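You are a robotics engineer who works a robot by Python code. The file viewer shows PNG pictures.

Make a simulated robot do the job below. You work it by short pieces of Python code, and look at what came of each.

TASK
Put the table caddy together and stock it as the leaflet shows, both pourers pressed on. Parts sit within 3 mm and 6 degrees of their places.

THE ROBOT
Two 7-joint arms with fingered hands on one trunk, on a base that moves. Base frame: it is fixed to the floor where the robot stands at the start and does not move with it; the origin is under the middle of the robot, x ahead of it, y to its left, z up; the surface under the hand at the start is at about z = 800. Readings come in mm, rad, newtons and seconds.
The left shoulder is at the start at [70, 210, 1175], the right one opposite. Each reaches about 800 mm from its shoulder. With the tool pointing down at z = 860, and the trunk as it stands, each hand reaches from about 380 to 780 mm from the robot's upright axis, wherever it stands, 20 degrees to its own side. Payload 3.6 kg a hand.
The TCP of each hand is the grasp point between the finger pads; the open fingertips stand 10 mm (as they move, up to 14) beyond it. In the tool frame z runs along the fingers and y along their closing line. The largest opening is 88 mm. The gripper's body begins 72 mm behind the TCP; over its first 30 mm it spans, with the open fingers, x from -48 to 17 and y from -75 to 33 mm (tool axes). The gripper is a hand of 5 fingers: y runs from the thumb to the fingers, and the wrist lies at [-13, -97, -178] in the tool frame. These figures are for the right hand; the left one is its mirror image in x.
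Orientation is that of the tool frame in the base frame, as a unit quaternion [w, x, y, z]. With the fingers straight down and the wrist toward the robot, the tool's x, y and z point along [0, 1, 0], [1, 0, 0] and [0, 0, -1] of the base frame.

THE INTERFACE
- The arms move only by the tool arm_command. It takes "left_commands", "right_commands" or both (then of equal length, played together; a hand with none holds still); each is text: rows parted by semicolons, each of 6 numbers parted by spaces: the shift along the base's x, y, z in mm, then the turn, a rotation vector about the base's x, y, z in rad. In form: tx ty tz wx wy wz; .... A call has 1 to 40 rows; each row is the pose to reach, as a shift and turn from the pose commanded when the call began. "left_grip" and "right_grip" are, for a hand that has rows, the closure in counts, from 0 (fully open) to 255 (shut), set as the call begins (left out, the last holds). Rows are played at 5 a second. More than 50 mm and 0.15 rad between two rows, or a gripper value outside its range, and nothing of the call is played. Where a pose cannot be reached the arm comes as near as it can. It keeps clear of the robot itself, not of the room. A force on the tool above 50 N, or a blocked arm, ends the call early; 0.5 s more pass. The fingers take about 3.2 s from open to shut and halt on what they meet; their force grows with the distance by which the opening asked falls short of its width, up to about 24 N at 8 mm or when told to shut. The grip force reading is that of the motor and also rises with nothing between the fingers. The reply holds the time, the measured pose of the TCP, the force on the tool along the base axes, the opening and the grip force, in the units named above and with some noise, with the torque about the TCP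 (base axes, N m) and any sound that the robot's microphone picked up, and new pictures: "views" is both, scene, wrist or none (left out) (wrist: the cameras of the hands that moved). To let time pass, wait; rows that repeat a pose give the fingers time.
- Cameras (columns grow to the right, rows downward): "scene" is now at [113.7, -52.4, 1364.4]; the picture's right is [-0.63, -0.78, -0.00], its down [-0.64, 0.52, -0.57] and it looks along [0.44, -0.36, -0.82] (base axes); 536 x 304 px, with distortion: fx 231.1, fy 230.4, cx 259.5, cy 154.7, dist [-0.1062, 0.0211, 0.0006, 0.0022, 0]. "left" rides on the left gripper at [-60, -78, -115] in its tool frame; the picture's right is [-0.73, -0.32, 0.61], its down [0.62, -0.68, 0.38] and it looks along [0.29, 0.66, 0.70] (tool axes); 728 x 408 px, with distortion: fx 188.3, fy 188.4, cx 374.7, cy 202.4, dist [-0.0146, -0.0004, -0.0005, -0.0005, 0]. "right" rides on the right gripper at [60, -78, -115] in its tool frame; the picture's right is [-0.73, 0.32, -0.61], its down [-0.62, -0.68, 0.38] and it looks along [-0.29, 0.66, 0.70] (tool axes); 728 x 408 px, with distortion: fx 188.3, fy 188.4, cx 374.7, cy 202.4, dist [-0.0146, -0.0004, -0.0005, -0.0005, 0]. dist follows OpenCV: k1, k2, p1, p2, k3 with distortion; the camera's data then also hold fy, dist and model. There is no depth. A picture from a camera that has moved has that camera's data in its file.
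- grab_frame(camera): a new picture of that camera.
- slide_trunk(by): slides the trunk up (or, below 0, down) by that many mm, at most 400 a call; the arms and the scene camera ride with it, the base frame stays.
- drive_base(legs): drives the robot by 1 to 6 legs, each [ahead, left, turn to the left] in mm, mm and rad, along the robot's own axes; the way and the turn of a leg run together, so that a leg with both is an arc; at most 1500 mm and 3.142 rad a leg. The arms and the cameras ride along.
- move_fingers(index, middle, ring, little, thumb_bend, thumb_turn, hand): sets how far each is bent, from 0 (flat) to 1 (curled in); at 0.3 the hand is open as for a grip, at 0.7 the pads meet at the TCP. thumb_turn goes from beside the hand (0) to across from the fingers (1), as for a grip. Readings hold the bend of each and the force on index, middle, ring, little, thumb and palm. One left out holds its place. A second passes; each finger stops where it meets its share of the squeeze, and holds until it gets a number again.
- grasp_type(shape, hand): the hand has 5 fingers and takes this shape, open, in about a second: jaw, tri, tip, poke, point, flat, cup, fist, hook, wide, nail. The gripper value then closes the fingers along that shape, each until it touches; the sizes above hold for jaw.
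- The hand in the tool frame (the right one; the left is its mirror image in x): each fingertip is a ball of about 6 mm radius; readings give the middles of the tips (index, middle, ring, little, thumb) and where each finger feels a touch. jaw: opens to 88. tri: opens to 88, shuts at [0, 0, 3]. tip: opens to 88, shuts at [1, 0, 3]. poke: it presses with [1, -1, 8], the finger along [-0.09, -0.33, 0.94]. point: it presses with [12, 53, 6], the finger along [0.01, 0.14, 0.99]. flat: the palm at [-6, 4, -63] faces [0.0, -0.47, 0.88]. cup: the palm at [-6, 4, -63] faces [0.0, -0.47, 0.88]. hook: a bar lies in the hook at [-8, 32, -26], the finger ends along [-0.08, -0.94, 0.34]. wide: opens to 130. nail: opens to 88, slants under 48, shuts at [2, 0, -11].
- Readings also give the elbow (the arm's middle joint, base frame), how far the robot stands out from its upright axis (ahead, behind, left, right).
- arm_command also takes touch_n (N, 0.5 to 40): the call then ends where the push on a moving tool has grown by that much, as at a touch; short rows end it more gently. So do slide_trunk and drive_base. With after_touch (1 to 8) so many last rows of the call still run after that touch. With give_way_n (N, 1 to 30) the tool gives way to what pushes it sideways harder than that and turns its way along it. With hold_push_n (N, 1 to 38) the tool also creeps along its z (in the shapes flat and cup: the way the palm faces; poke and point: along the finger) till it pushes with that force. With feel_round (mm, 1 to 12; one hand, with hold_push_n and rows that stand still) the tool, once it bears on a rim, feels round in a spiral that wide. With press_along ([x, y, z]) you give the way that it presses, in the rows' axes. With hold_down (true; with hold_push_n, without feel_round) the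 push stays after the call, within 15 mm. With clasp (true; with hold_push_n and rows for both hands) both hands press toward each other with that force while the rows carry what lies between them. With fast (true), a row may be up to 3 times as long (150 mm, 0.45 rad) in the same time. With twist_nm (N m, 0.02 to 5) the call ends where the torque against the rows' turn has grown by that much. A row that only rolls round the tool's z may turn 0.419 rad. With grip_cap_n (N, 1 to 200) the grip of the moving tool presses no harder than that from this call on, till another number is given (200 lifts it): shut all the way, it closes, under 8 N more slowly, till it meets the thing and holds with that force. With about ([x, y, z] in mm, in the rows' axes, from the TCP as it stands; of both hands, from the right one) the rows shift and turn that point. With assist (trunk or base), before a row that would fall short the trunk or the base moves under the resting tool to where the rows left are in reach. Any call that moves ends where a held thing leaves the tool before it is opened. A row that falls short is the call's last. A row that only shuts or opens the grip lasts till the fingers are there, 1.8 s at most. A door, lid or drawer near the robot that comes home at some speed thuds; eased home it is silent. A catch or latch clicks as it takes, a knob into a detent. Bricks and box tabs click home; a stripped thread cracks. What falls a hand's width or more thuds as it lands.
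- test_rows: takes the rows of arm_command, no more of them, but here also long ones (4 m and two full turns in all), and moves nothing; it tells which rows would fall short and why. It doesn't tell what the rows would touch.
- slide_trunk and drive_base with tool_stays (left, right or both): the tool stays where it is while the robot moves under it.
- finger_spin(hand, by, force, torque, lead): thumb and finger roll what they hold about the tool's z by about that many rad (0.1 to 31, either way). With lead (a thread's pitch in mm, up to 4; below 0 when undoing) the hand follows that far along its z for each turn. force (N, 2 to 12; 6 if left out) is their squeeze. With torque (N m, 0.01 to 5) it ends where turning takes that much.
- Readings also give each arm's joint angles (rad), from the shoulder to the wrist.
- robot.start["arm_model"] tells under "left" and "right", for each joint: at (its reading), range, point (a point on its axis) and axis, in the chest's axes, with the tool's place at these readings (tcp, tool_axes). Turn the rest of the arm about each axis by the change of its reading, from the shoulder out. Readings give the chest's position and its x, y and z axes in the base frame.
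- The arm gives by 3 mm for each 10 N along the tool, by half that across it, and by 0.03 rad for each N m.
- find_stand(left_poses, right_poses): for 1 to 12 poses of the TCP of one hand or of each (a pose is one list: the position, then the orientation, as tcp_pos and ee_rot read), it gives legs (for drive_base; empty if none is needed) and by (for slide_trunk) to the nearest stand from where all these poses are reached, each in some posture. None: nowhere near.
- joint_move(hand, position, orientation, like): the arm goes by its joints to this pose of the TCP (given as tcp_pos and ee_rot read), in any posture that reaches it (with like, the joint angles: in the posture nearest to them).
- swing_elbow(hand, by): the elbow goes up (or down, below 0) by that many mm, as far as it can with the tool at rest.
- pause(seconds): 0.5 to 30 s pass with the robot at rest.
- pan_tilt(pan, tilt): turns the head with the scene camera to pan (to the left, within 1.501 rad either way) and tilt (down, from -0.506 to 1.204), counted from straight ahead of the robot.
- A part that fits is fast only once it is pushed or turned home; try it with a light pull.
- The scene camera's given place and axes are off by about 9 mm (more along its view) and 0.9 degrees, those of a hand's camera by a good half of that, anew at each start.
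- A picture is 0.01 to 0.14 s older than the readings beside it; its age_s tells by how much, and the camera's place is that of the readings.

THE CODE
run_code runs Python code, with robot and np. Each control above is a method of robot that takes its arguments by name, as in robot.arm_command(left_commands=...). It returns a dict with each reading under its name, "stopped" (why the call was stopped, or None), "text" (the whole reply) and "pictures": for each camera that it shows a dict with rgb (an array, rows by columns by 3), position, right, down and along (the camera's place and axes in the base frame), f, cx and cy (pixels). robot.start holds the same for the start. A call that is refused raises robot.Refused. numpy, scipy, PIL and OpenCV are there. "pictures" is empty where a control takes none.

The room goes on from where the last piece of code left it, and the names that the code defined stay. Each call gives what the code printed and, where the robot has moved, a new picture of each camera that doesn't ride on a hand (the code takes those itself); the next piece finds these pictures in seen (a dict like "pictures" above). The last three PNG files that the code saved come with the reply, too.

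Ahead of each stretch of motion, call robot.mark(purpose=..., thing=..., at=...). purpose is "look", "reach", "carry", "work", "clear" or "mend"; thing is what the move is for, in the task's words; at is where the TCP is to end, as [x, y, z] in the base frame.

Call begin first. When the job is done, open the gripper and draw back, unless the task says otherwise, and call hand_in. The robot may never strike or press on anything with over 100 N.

Request:
begin()

```text
The code runs in /workdir/runs/start0.
time: 0.0
left_tcp_pos: [463.9, -59.1, 1143.4]
left_ee_rot: [-0.001, 0.706, 0.708, 0.0]
left_wrist_force: [0.0, 0.4, -0.9]
left_torque: [-0.02, 0.01, -0.03]
left_grip_width: 87.6
left_finger_force: 0.0
left_shape: jaw
left_bend: [0.3, 0.3, 0.3, 0.3, 0.3, 0.97]
left_finger forces: [0.1, 0.1, 0.0, 0.0, 0.1, 0.0]
left_fingertips: [[-5.5, 48.9, 2.2], [8.9, 50.3, 2.3], [22.5, 49.5, 0.8], [35.8, 48.0, -15.7], [0.2, -50.6, 0.3]]
left_joint angles: [2.192, 0.197, -1.738, 1.805, 1.508, -1.41, 1.618]
left_elbow: [321.5, 242.8, 1352.1]
right_tcp_pos: [328.1, -465.9, 1175.5]
right_ee_rot: [-0.001, 0.707, 0.707, -0.002]
right_wrist_force: [0.1, 0.0, 0.3]
right_torque: [0.02, -0.01, 0.03]
right_grip_width: 87.8
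right_finger_force: 0.2
right_shape: jaw
right_bend: [0.3, 0.3, 0.3, 0.3, 0.3, 0.97]
right_finger forces: [0.0, 0.0, 0.0, 0.0, 0.1, 0.0]
right_fingertips: [[5.1, 48.8, 2.2], [-8.9, 49.3, 2.5], [-22.7, 50.0, 0.0], [-36.2, 48.1, -16.5], [0.3, -49.9, 1.0]]
right_joint angles: [1.292, 2.014, -0.761, 2.061, 1.854, -1.353, 0.168]
right_elbow: [-30.8, -495.0, 1227.5]
trunk travel left (down, up): [-711.0, 229.0]
robot x, y, heading: [-0.7, -1.1, 0.001]
stands out: [527.0, 267.0, 294.0, 564.0]
chest position: [1.2, -3.5, 1174.7]
chest axes: [[1.0, 0.0, -0.0016], [0.0, 1.0, 0.0017], [0.0016, -0.0017, 1.0]]
head pan, tilt: [-0.684, 0.963]
at 0 s; pictures: scene
```

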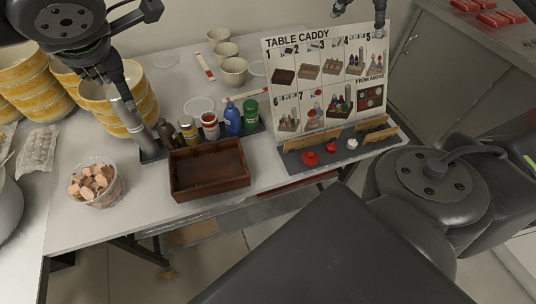

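```python
from PIL import Image
import cv2, json
print(robot.start.keys())
print([m for m in dir(robot) if not m.startswith('_')])
def save(pic,name,scale=1,crop=None):
    im=Image.fromarray(np.asarray(pic['rgb']).astype(np.uint8))
    if crop: im=im.crop(crop)
    if scale!=1: im=im.resize((int(im.width*scale),int(im.height*scale)),Image.LANCZOS)
    im.save(name)
P0={}
for c in ['scene','left','right']:
    r=robot.grab_frame(camera=c)
    P0[c]=r['pictures'][c]
    print(c,{k:v for k,v in P0[c].items() if k!='rgb'})
save(P0['scene'],'s.png',3)
save(P0['left'],'l.png',2)
save(P0['right'],'r.png',2)
```

```text
dict_keys(['stopped', 'text', 'time', 'left_tcp_pos', 'left_ee_rot', 'left_wrist_force', 'left_torque', 'left_grip_width', 'left_finger_force', 'left_shape', 'left_bend', 'left_finger forces', 'left_fingertips', 'left_joint angles', 'left_elbow', 'right_tcp_pos', 'right_ee_rot', 'right_wrist_force', 'right_torque', 'right_grip_width', 'right_finger_force', 'right_shape', 'right_bend', 'right_finger forces', 'right_fingertips', 'right_joint angles', 'right_elbow', 'trunk travel left (down, up)', 'robot x, y, heading', 'stands out', 'chest position', 'chest axes', 'head pan, tilt', 'pictures', 'arm_model'])
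['Refused', 'start']
scene {'position': array([ 113.7,  -52.4, 1364.4]), 'right': array([-6.316e-01, -7.753e-01, -3.000e-04]), 'down': array([-0.6375,  0.5195, -0.5689]), 'along': array([ 0.4413, -0.3591, -0.8224]), 'f': 231.1, 'cx': 259.5, 'cy': 154.7, 'fy': 230.4, 'dist': array([-0.1062,  0.0211,  0.0006,  0.0022,  0.    ]), 'model': 'radial', 'age_s': 0.038}
left {'position': array([ 386.3, -120.7, 1255.8]), 'right': array([-0.3227, -0.7253, -0.608 ]), 'down': array([-0.6817,  0.6237, -0.3823]), 'along': array([ 0.6565,  0.2912, -0.6958]), 'f': 188.3, 'cx': 374.7, 'cy': 202.4, 'fy': 188.4, 'dist': array([-0.0146, -0.0004, -0.0005, -0.0005,  0.    ]), 'model': 'radial', 'age_s': 0.044}
right {'position': array([ 250.8, -404.9, 1290.9]), 'right': array([ 0.3242, -0.7255,  0.6071]), 'down': array([-0.6809, -0.6245, -0.3826]), 'along': array([ 0.6567, -0.2894, -0.6965]), 'f': 188.3, 'cx': 374.7, 'cy': 202.4, 'fy': 188.4, 'dist': array([-0.0146, -0.0004, -0.0005, -0.0005,  0.    ]), 'model': 'radial', 'age_s': 0.036}
at 0 s; pictures: s.png, l.png, r.png
```

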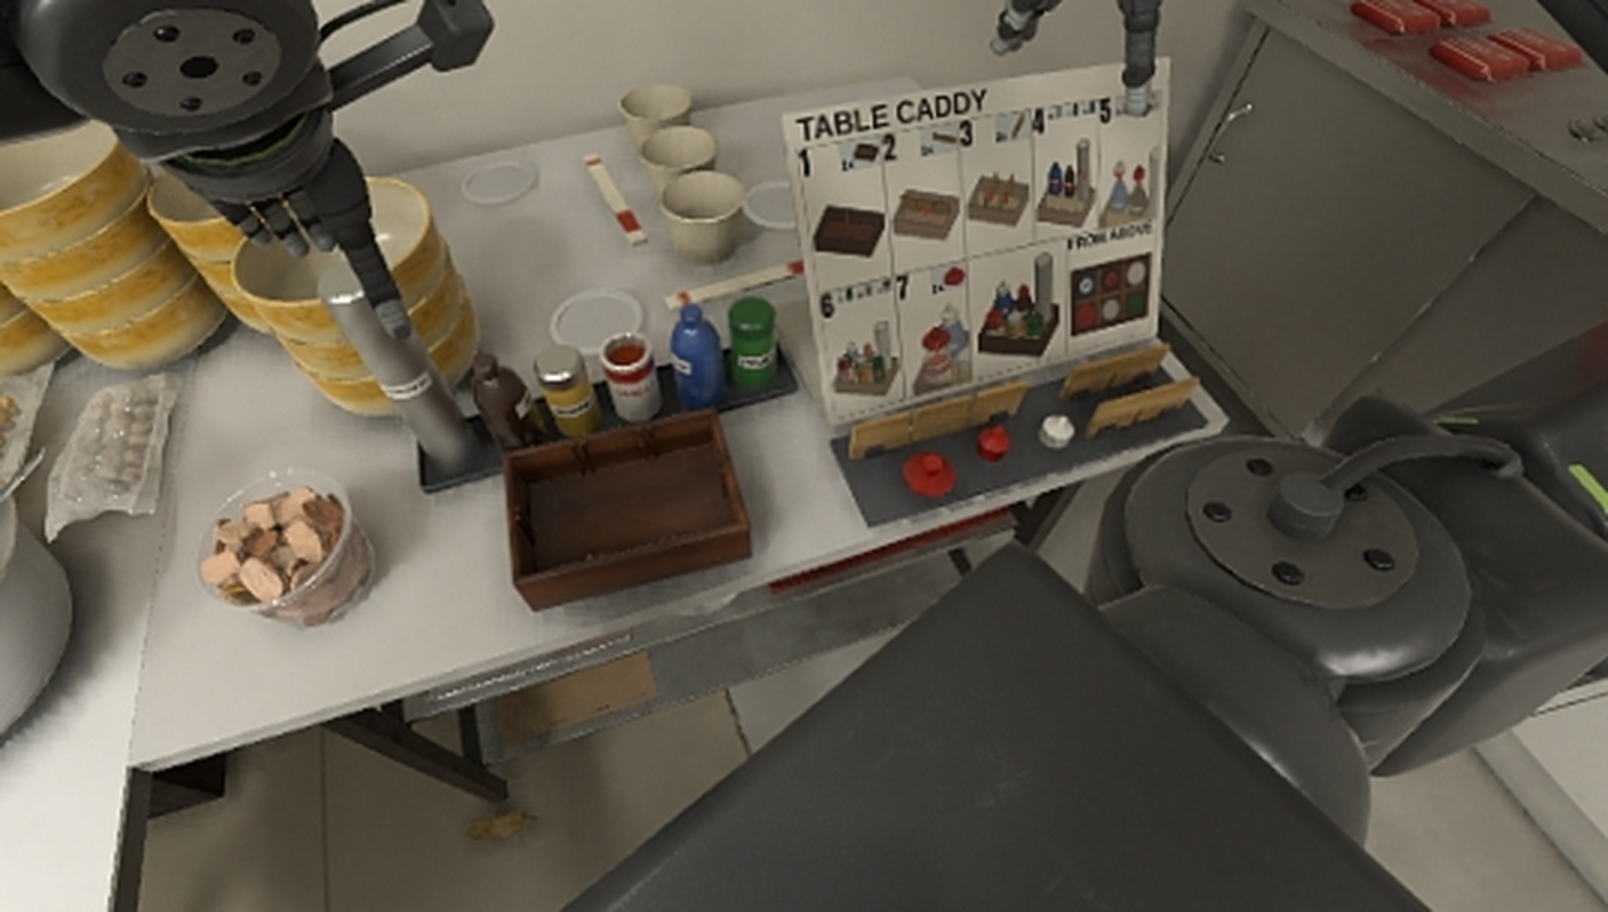

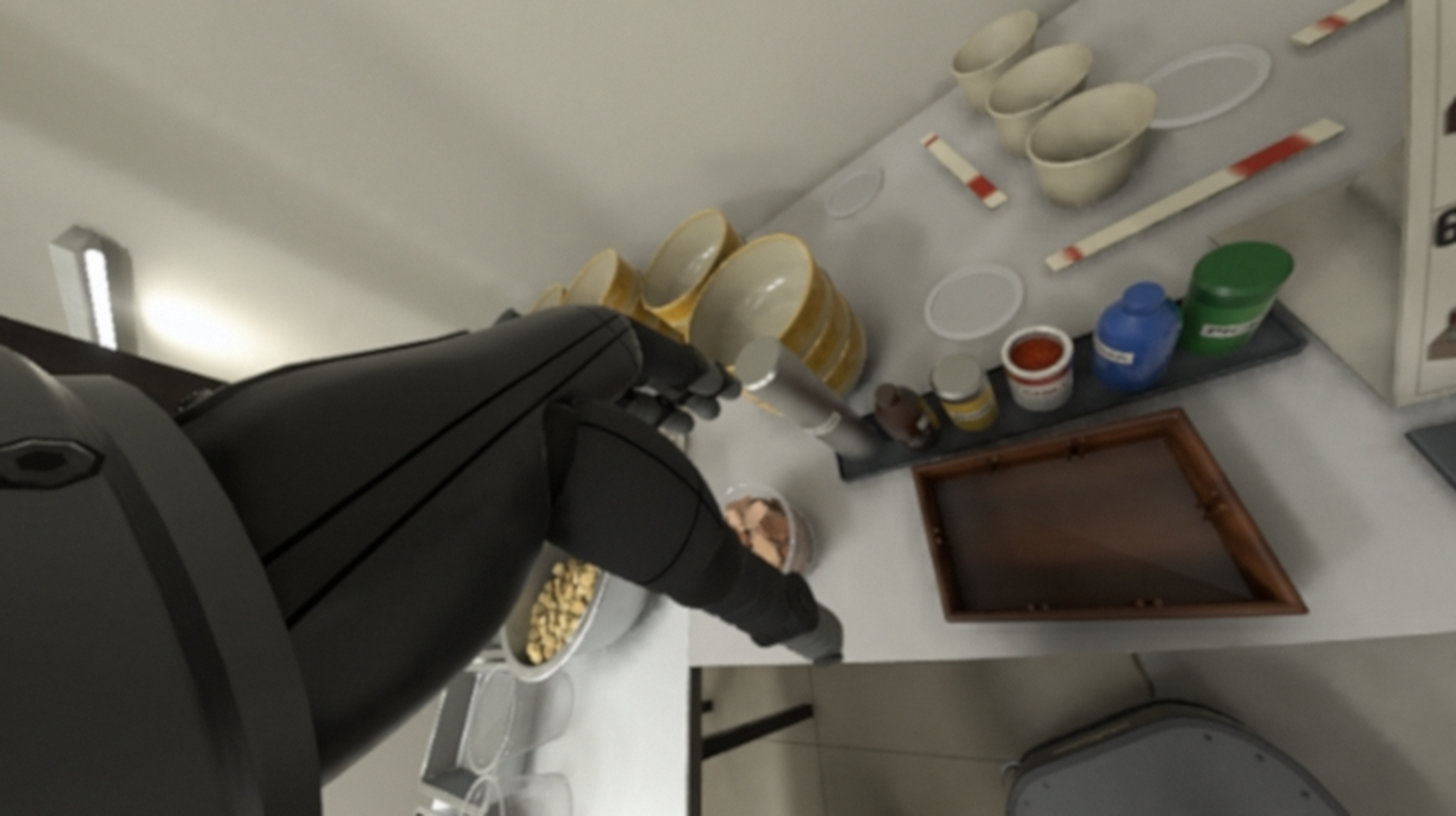

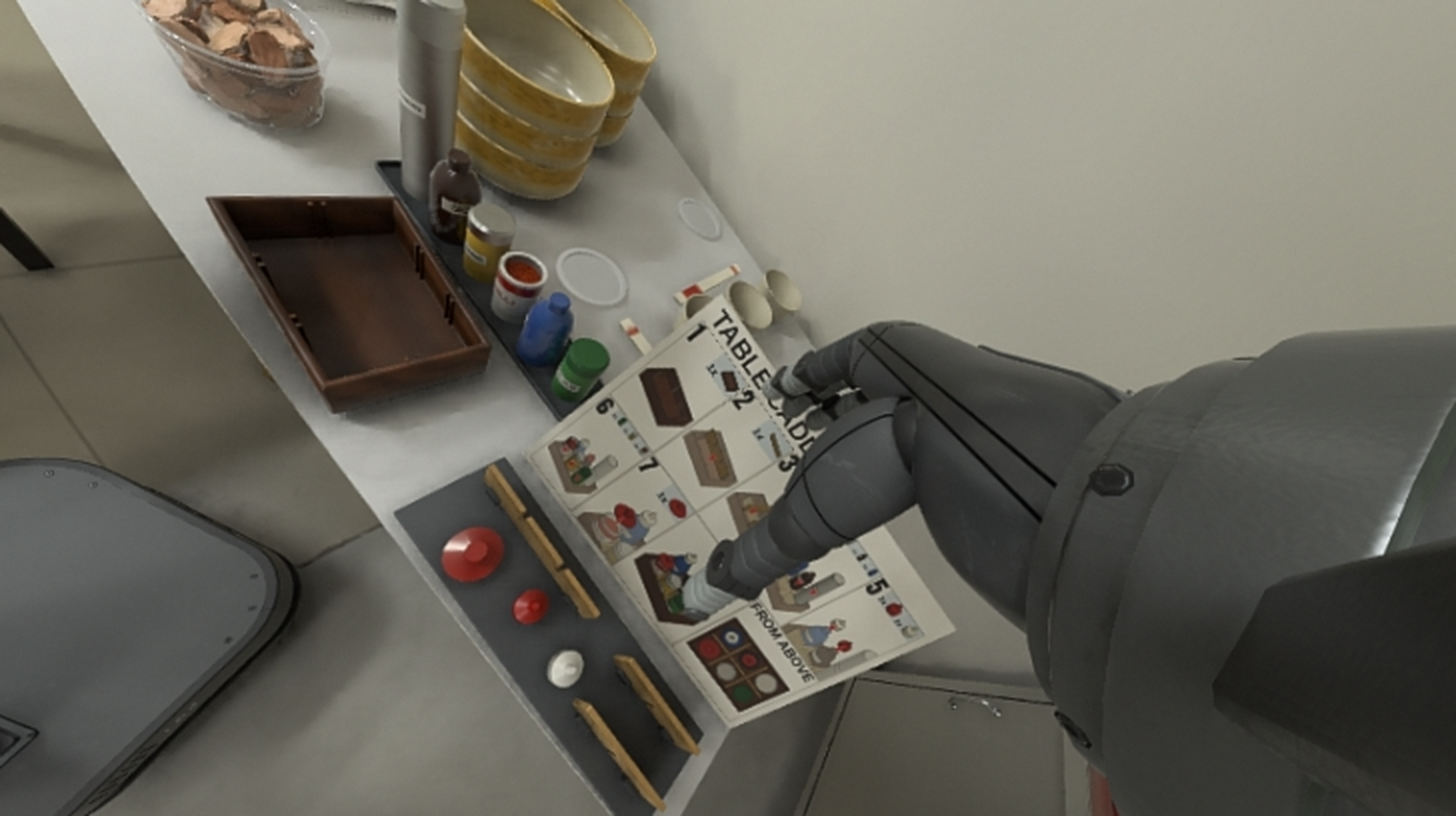

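```python
def grab(c,n=1):
    ps=[robot.grab_frame(camera=c)['pictures'][c] for _ in range(n)]
    p=dict(ps[-1]); p['rgb']=np.mean([np.asarray(q['rgb'],float) for q in ps],0)
    for k in ['position','right','down','along']: p[k]=np.mean([q[k] for q in ps],0)
    return p
def KD(p): return np.array([[p['f'],0,p['cx']],[0,p.get('fy',p['f']),p['cy']],[0,0,1.]]),np.array(p['dist'],float)
def Rc(p):
    R=np.array([p['right'],p['down'],p['along']],float)
    u,s,v=np.linalg.svd(R); return u@v
def ray(p,uv):
    K,D=KD(p)
    x=cv2.undistortPointsIter(np.array(uv,float).reshape(-1,1,2),K,D,None,None,(cv2.TERM_CRITERIA_COUNT|cv2.TERM_CRITERIA_EPS,100,1e-9)).reshape(-1,2)
    d=np.c_[x,np.ones(len(x))]@Rc(p)
    d/=np.linalg.norm(d,axis=1,keepdims=True)
    return d if np.ndim(uv)>1 else d[0]
def onz(p,uv,z):
    d=ray(p,uv); o=np.array(p['position'])
    t=(z-o[2])/d[...,2]
    return o+d*(t[...,None] if np.ndim(t) else t)
def proj(p,X):
    K,D=KD(p); X=np.array(X,float)
    c=(X.reshape(-1,3)-p['position'])@Rc(p).T
    x=c[:,0]/c[:,2]; y=c[:,1]/c[:,2]; r2=x*x+y*y
    k=1+D[0]*r2+D[1]*r2*r2+D[4]*r2**3
    xd=x*k+2*D[2]*x*y+D[3]*(r2+2*x*x); yd=y*k+D[2]*(r2+2*y*y)+2*D[3]*x*y
    uv=np.c_[K[0,0]*xd+K[0,2],K[1,1]*yd+K[1,2]]
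    uv[(c[:,2]<=0)|(r2>9)]=-1e4
    return uv.reshape(X.shape[:-1]+(2,))
def tri(obs):
    A=np.zeros((3,3));b=np.zeros(3)
    for p,uv in obs:
        d=ray(p,uv);M=np.eye(3)-np.outer(d,d);A+=M;b+=M@p['position']
    X=np.linalg.solve(A,b)
    return X,[round(float(np.linalg.norm(np.cross(X-p['position'],ray(p,uv)))),1) for p,uv in obs]
def warp(p,O,U,V,w,h):
    g=np.array(O,float)+np.arange(w)[None,:,None]*np.array(U,float)+np.arange(h)[:,None,None]*np.array(V,float)
    uv=proj(p,g).astype(np.float32)
    return np.clip(cv2.remap(np.asarray(p['rgb'],np.float32),uv[...,0],uv[...,1],cv2.INTER_CUBIC),0,255).astype(np.uint8)
np.set_printoptions(precision=2,suppress=True)
P0={c:grab(c,8) for c in ['scene','left','right']}
S,L,R=P0['scene'],P0['left'],P0['right']
def s3(u,v,k=3): return ((u+.5)/k-.5,(v+.5)/k-.5)
def s2(u,v): return s3(u,v,2)
for n,a,b in [('TL',s3(782,115),s2(722,295)),('TR',s3(1171,58),s2(955,630)),('BL',s3(831,423),s2(527,455)),('BR',s3(1160,340),s2(731,727))]:
    print(n,tri([(S,a),(R,b)]))
for n,a,b,c in [('FL',s3(503,455),s2(394,197),s2(912,466)),('FR',s3(717,410),s2(489,346),s2(1180,408)),('NL',s3(514,584),s2(207,197),s2(946,620)),('NR',s3(749,524),s2(324,388),s2(1307,612))]:
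    print(n,tri([(S,a),(R,b),(L,c)]))
save(S,'s.png',8,(255,10,405,150))
save(R,'r.png',5,(250,140,490,375))
```

```text
TL (array([ 566.98, -424.73, 1053.66]), [1.5, 1.5])
TR (array([ 425.25, -836.37, 1050.42]), [2.4, 2.4])
BL (array([ 422.21, -377.04,  795.03]), [4.3, 4.3])
BR (array([ 277.89, -787.71,  778.1 ]), [2.4, 2.4])
FL (array([552.43, -88.2 , 851.46]), [6.7, 3.0, 4.7])
FR (array([ 468.56, -273.37,  858.44]), [6.4, 3.5, 5.7])
NL (array([424.52, -35.99, 856.95]), [6.2, 6.6, 8.1])
NR (array([ 345.57, -219.89,  864.41]), [8.9, 7.2, 9.0])
at 0 s; pictures: s.png, r.png
```

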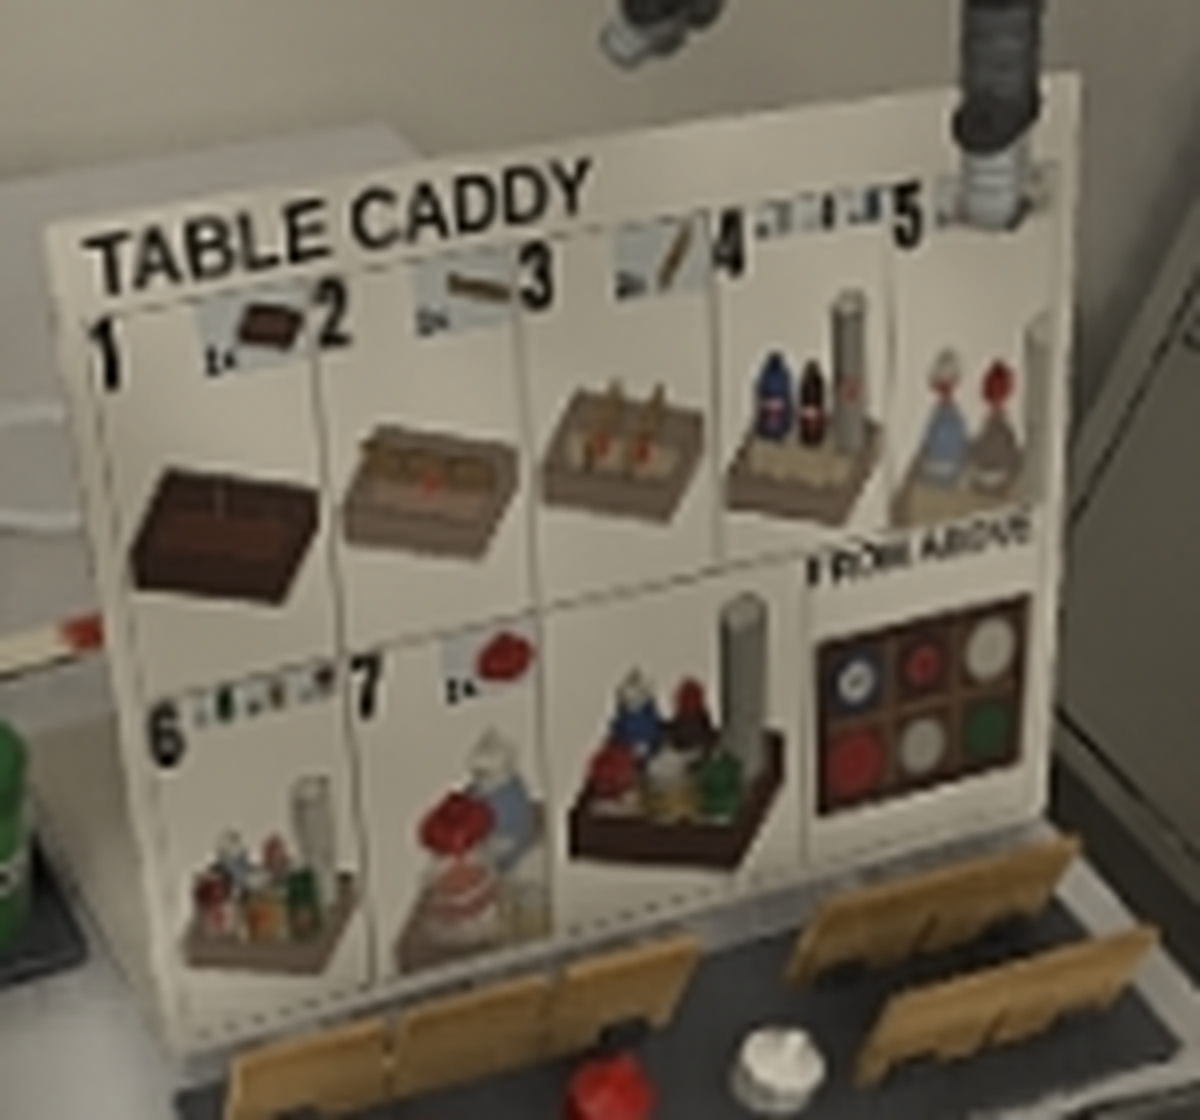

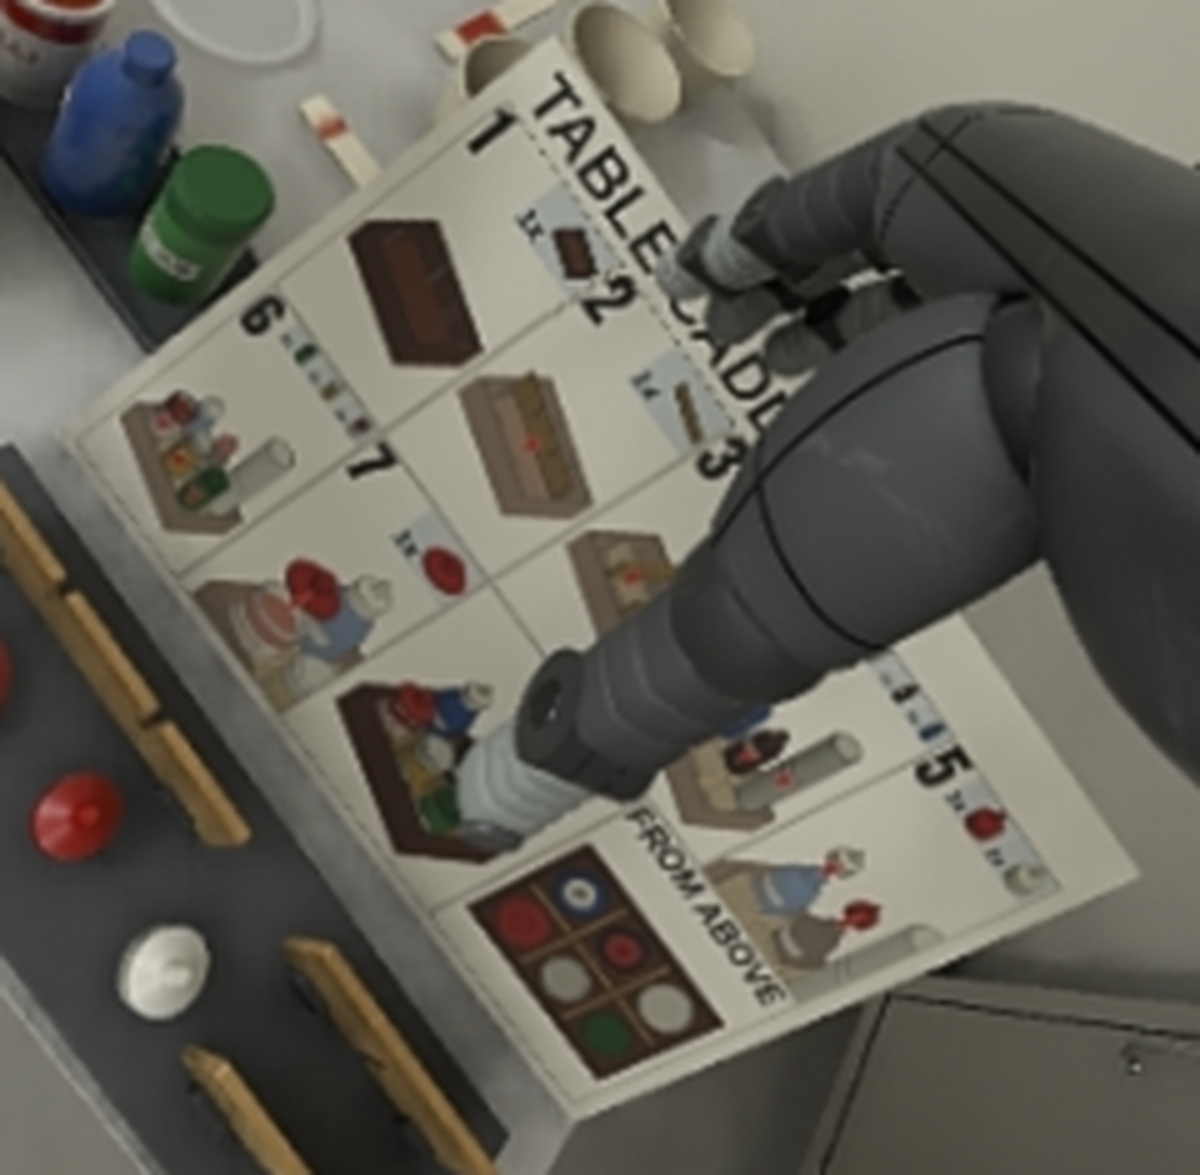

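```python
from PIL import ImageDraw
def zoom(p,name,box,k,pts=None,grid=10,gain=1.0,gamma=1.0,lines=None):
    a=np.clip(255*(np.clip(np.asarray(p['rgb'],float)*gain/255,0,1))**gamma,0,255).astype(np.uint8)
    im=Image.fromarray(a).crop(box); im=im.resize((int(im.width*k),int(im.height*k)),Image.BICUBIC)
    d=ImageDraw.Draw(im)
    f=lambda u,v:((u-box[0]+.5)*k-.5,(v-box[1]+.5)*k-.5)
    if grid:
        for u in range((box[0]//grid+1)*grid,box[2],grid):
            x=f(u,0)[0]; d.line([(x,0),(x,6)],fill=(0,255,255)); d.text((x-8,7),str(u),fill=(0,255,255))
        for v in range((box[1]//grid+1)*grid,box[3],grid):
            y=f(0,v)[1]; d.line([(0,y),(6,y)],fill=(0,255,255)); d.text((8,y-5),str(v),fill=(0,255,255))
    if pts is not None:
        for u,v in np.reshape(pts,(-1,2)):
            x,y=f(u,v); d.line([(x-4,y),(x+4,y)],fill=(0,255,0)); d.line([(x,y-4),(x,y+4)],fill=(0,255,0))
    if lines is not None:
        for ln in lines:
            q=[f(u,v) for u,v in ln if u>-5000]
            if len(q)>1: d.line(q,fill=(0,255,0))
    im.save(name)
zoom(S,'a.png',(265,105,415,185),10,gamma=.8)
zoom(R,'b.png',(190,220,370,408),7,gamma=.8)
zoom(S,'c.png',(100,75,275,210),8,gamma=.7)
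print(robot.start['arm_model'])
```

```text
{'left': {'at': [2.19248, 0.19652, -1.73782, 1.80467, 1.50762, -1.41023, 1.61722], 'range': [[-1.15192, 2.96706], [-0.40143, 2.56563], [-2.56563, 2.56563], [0.03491, 2.51327], [-2.86234, 2.86234], [-1.41372, 1.41372], [-3.00197, 3.00197]], 'point': [[68.1, 144.4, 0.0], [68.1, 212.3, -0.1], [141.4, 230.4, 52.5], [319.7, 244.4, 174.8], [349.8, 151.5, 176.6], [362.0, -43.8, 146.3], [395.2, -43.8, 102.4]], 'axis': [[0.0, -1.0, 0.0017], [-0.5837, 0.0014, 0.8119], [-0.7963, -0.1963, -0.5722], [0.5493, 0.1617, -0.8199], [-0.0619, 0.9863, 0.153], [-0.797, 0.0434, -0.6024], [-0.603, 0.0004, 0.7977]], 'slides': [False, False, False, False, False, False, False], 'tcp': [459.2, -56.6, -31.3], 'tool_axes': [[-0.002, 1.0, -0.0021], [1.0, 0.0021, 0.0015], [0.0015, -0.0021, -1.0]]}, 'right': {'at': [1.29119, 2.01341, -0.76027, 2.06036, 1.85371, -1.3535, 0.16755], 'range': [[-1.15192, 2.96706], [-0.40143, 2.56563], [-2.56563, 2.56563], [0.03491, 2.51327], [-2.86234, 2.86234], [-1.41372, 1.41372], [-3.00197, 3.00197]], 'point': [[68.1, -140.3, 0.5], [68.1, -208.2, 0.6], [30.2, -291.4, 11.6], [-35.0, -494.0, 52.5], [48.9, -505.8, 100.8], [226.7, -473.1, 181.8], [259.9, -473.2, 137.9]], 'axis': [[0.0, -1.0, 0.0017], [-0.2744, -0.0017, -0.9616], [-0.4118, -0.9034, 0.1191], [-0.4406, 0.3118, 0.8418], [0.8976, 0.1652, 0.4086], [0.1342, -0.9855, 0.1037], [0.6035, -0.0017, -0.7973]], 'slides': [False, False, False, False, False, False, False], 'tcp': [323.9, -460.9, 4.1], 'tool_axes': [[-0.0012, 1.0, -0.003], [1.0, 0.0012, 0.0021], [0.0021, -0.003, -1.0]]}}
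at 0 s; pictures: a.png, b.png, c.png
```

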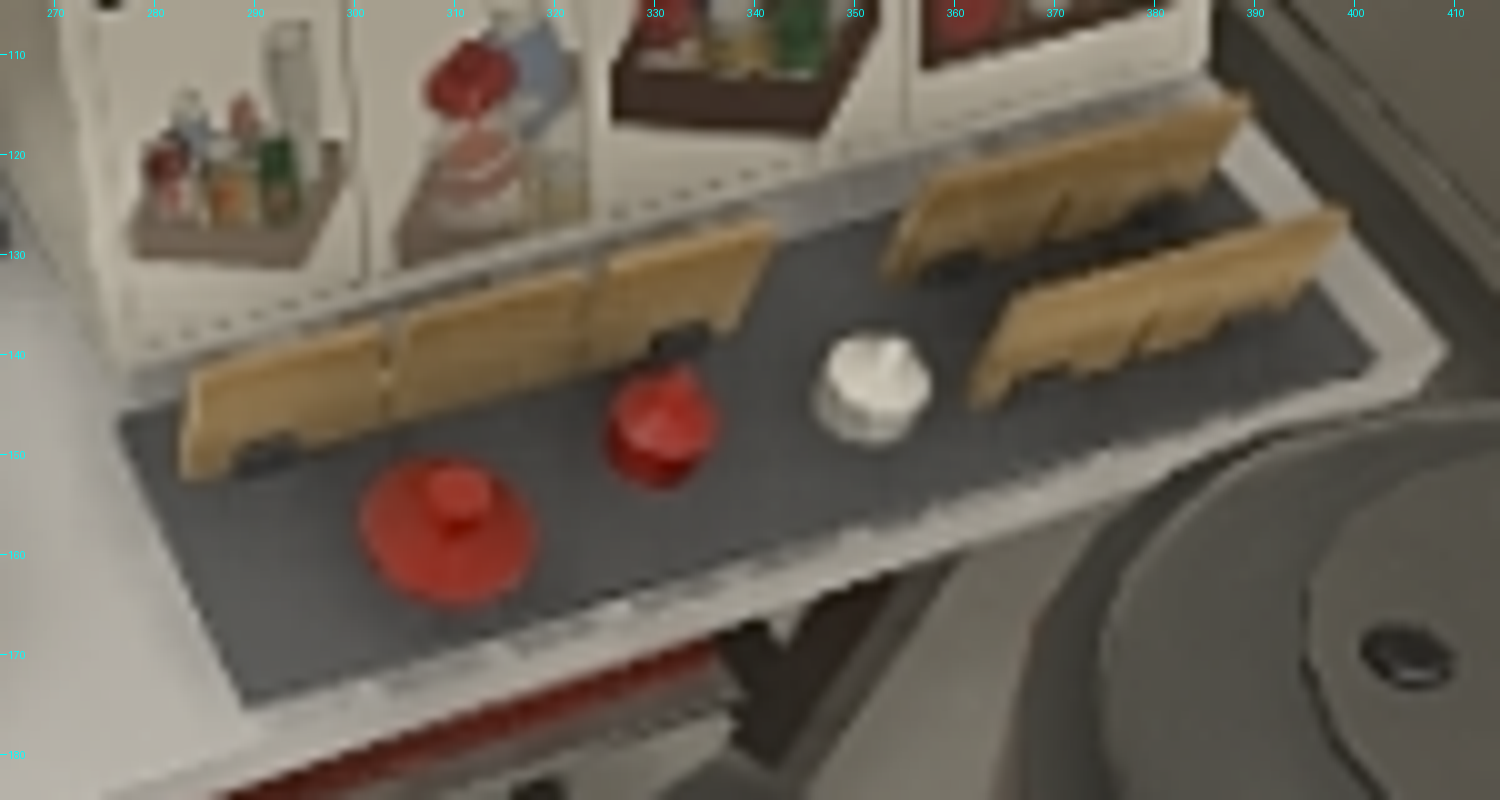

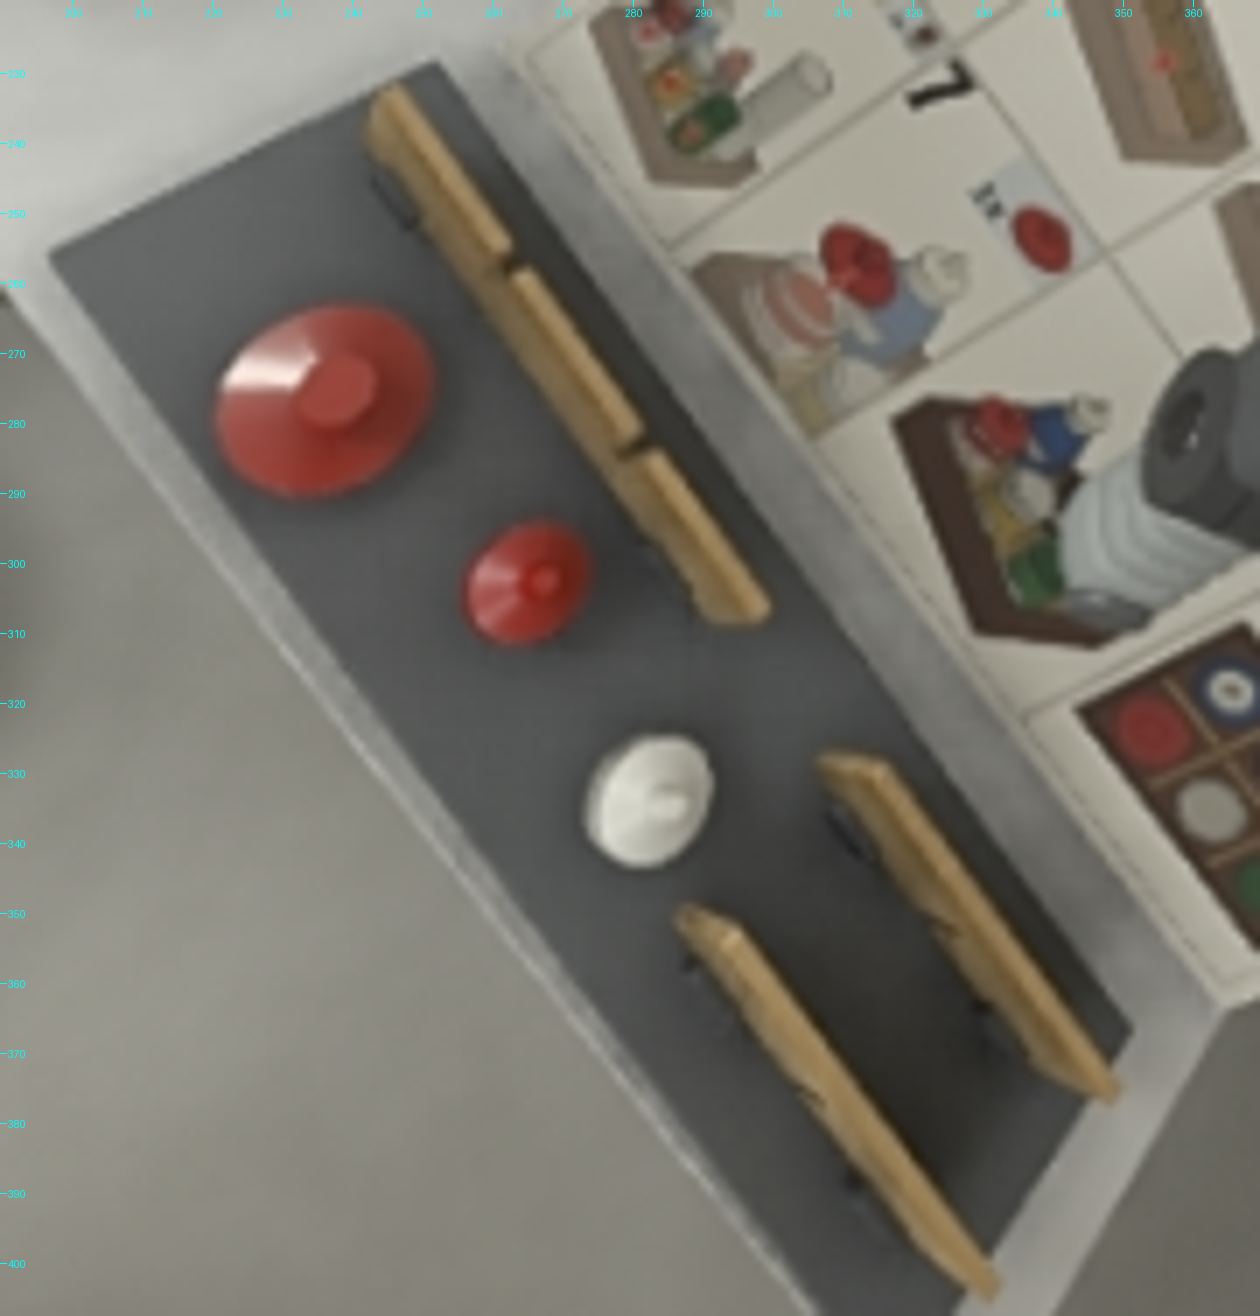

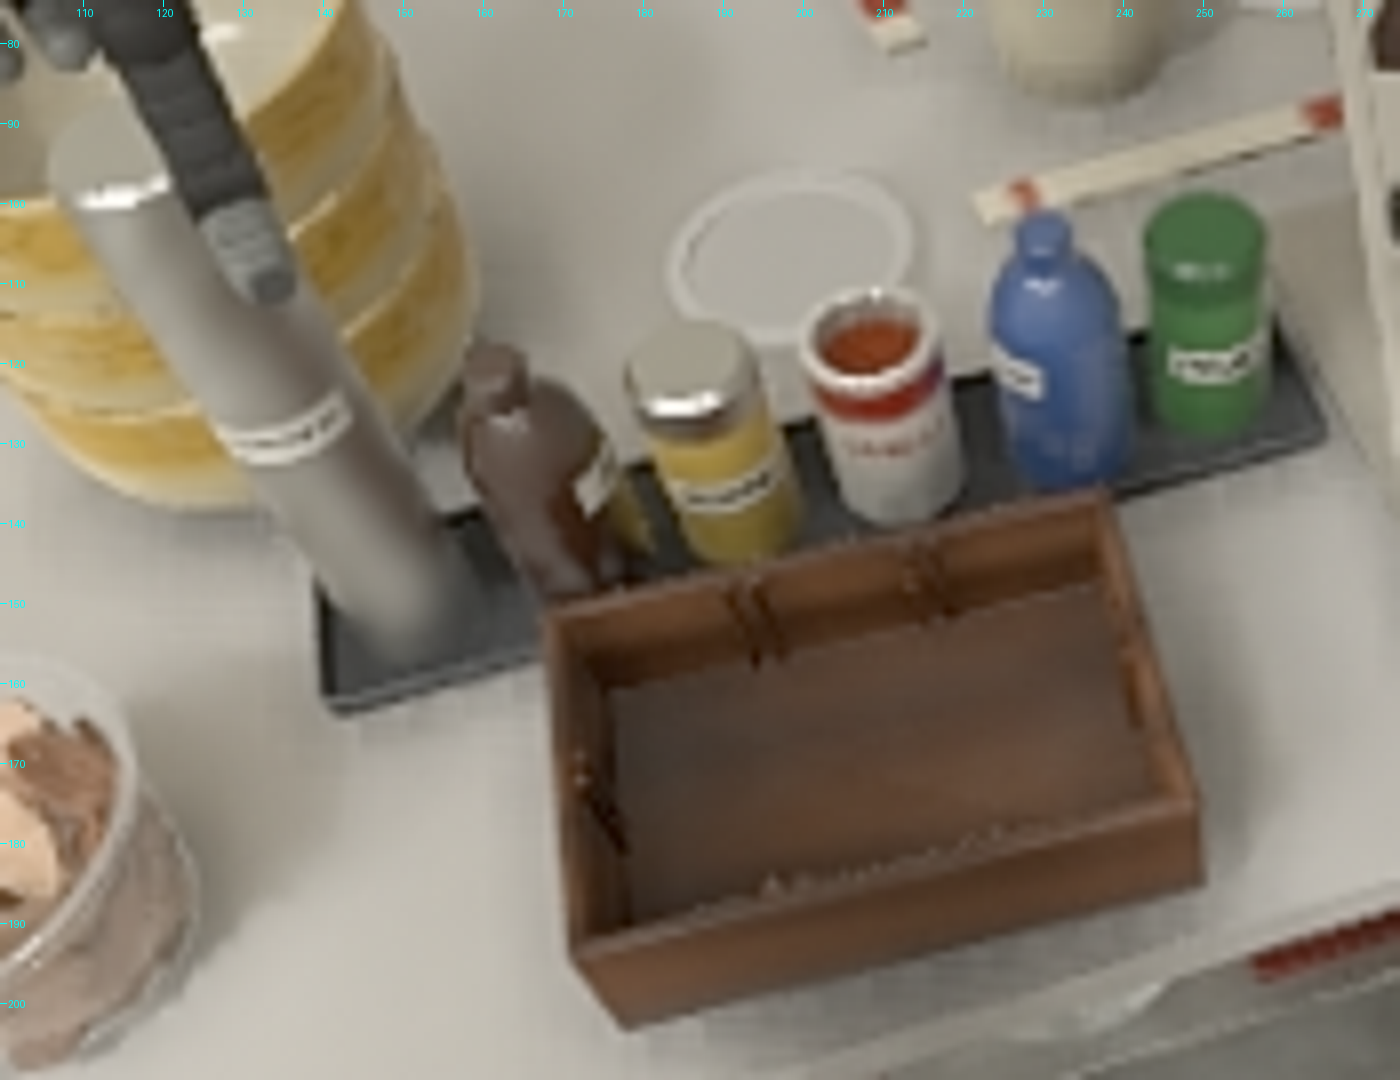

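```python
zoom(R,'a.png',(95,60,315,220),6,gamma=.7)
zoom(L,'b.png',(410,110,728,325),5,gamma=.7)
zoom(L,'c.png',(340,130,460,260),8,gamma=.7)
```

```text
at 0 s; pictures: a.png, b.png, c.png
```

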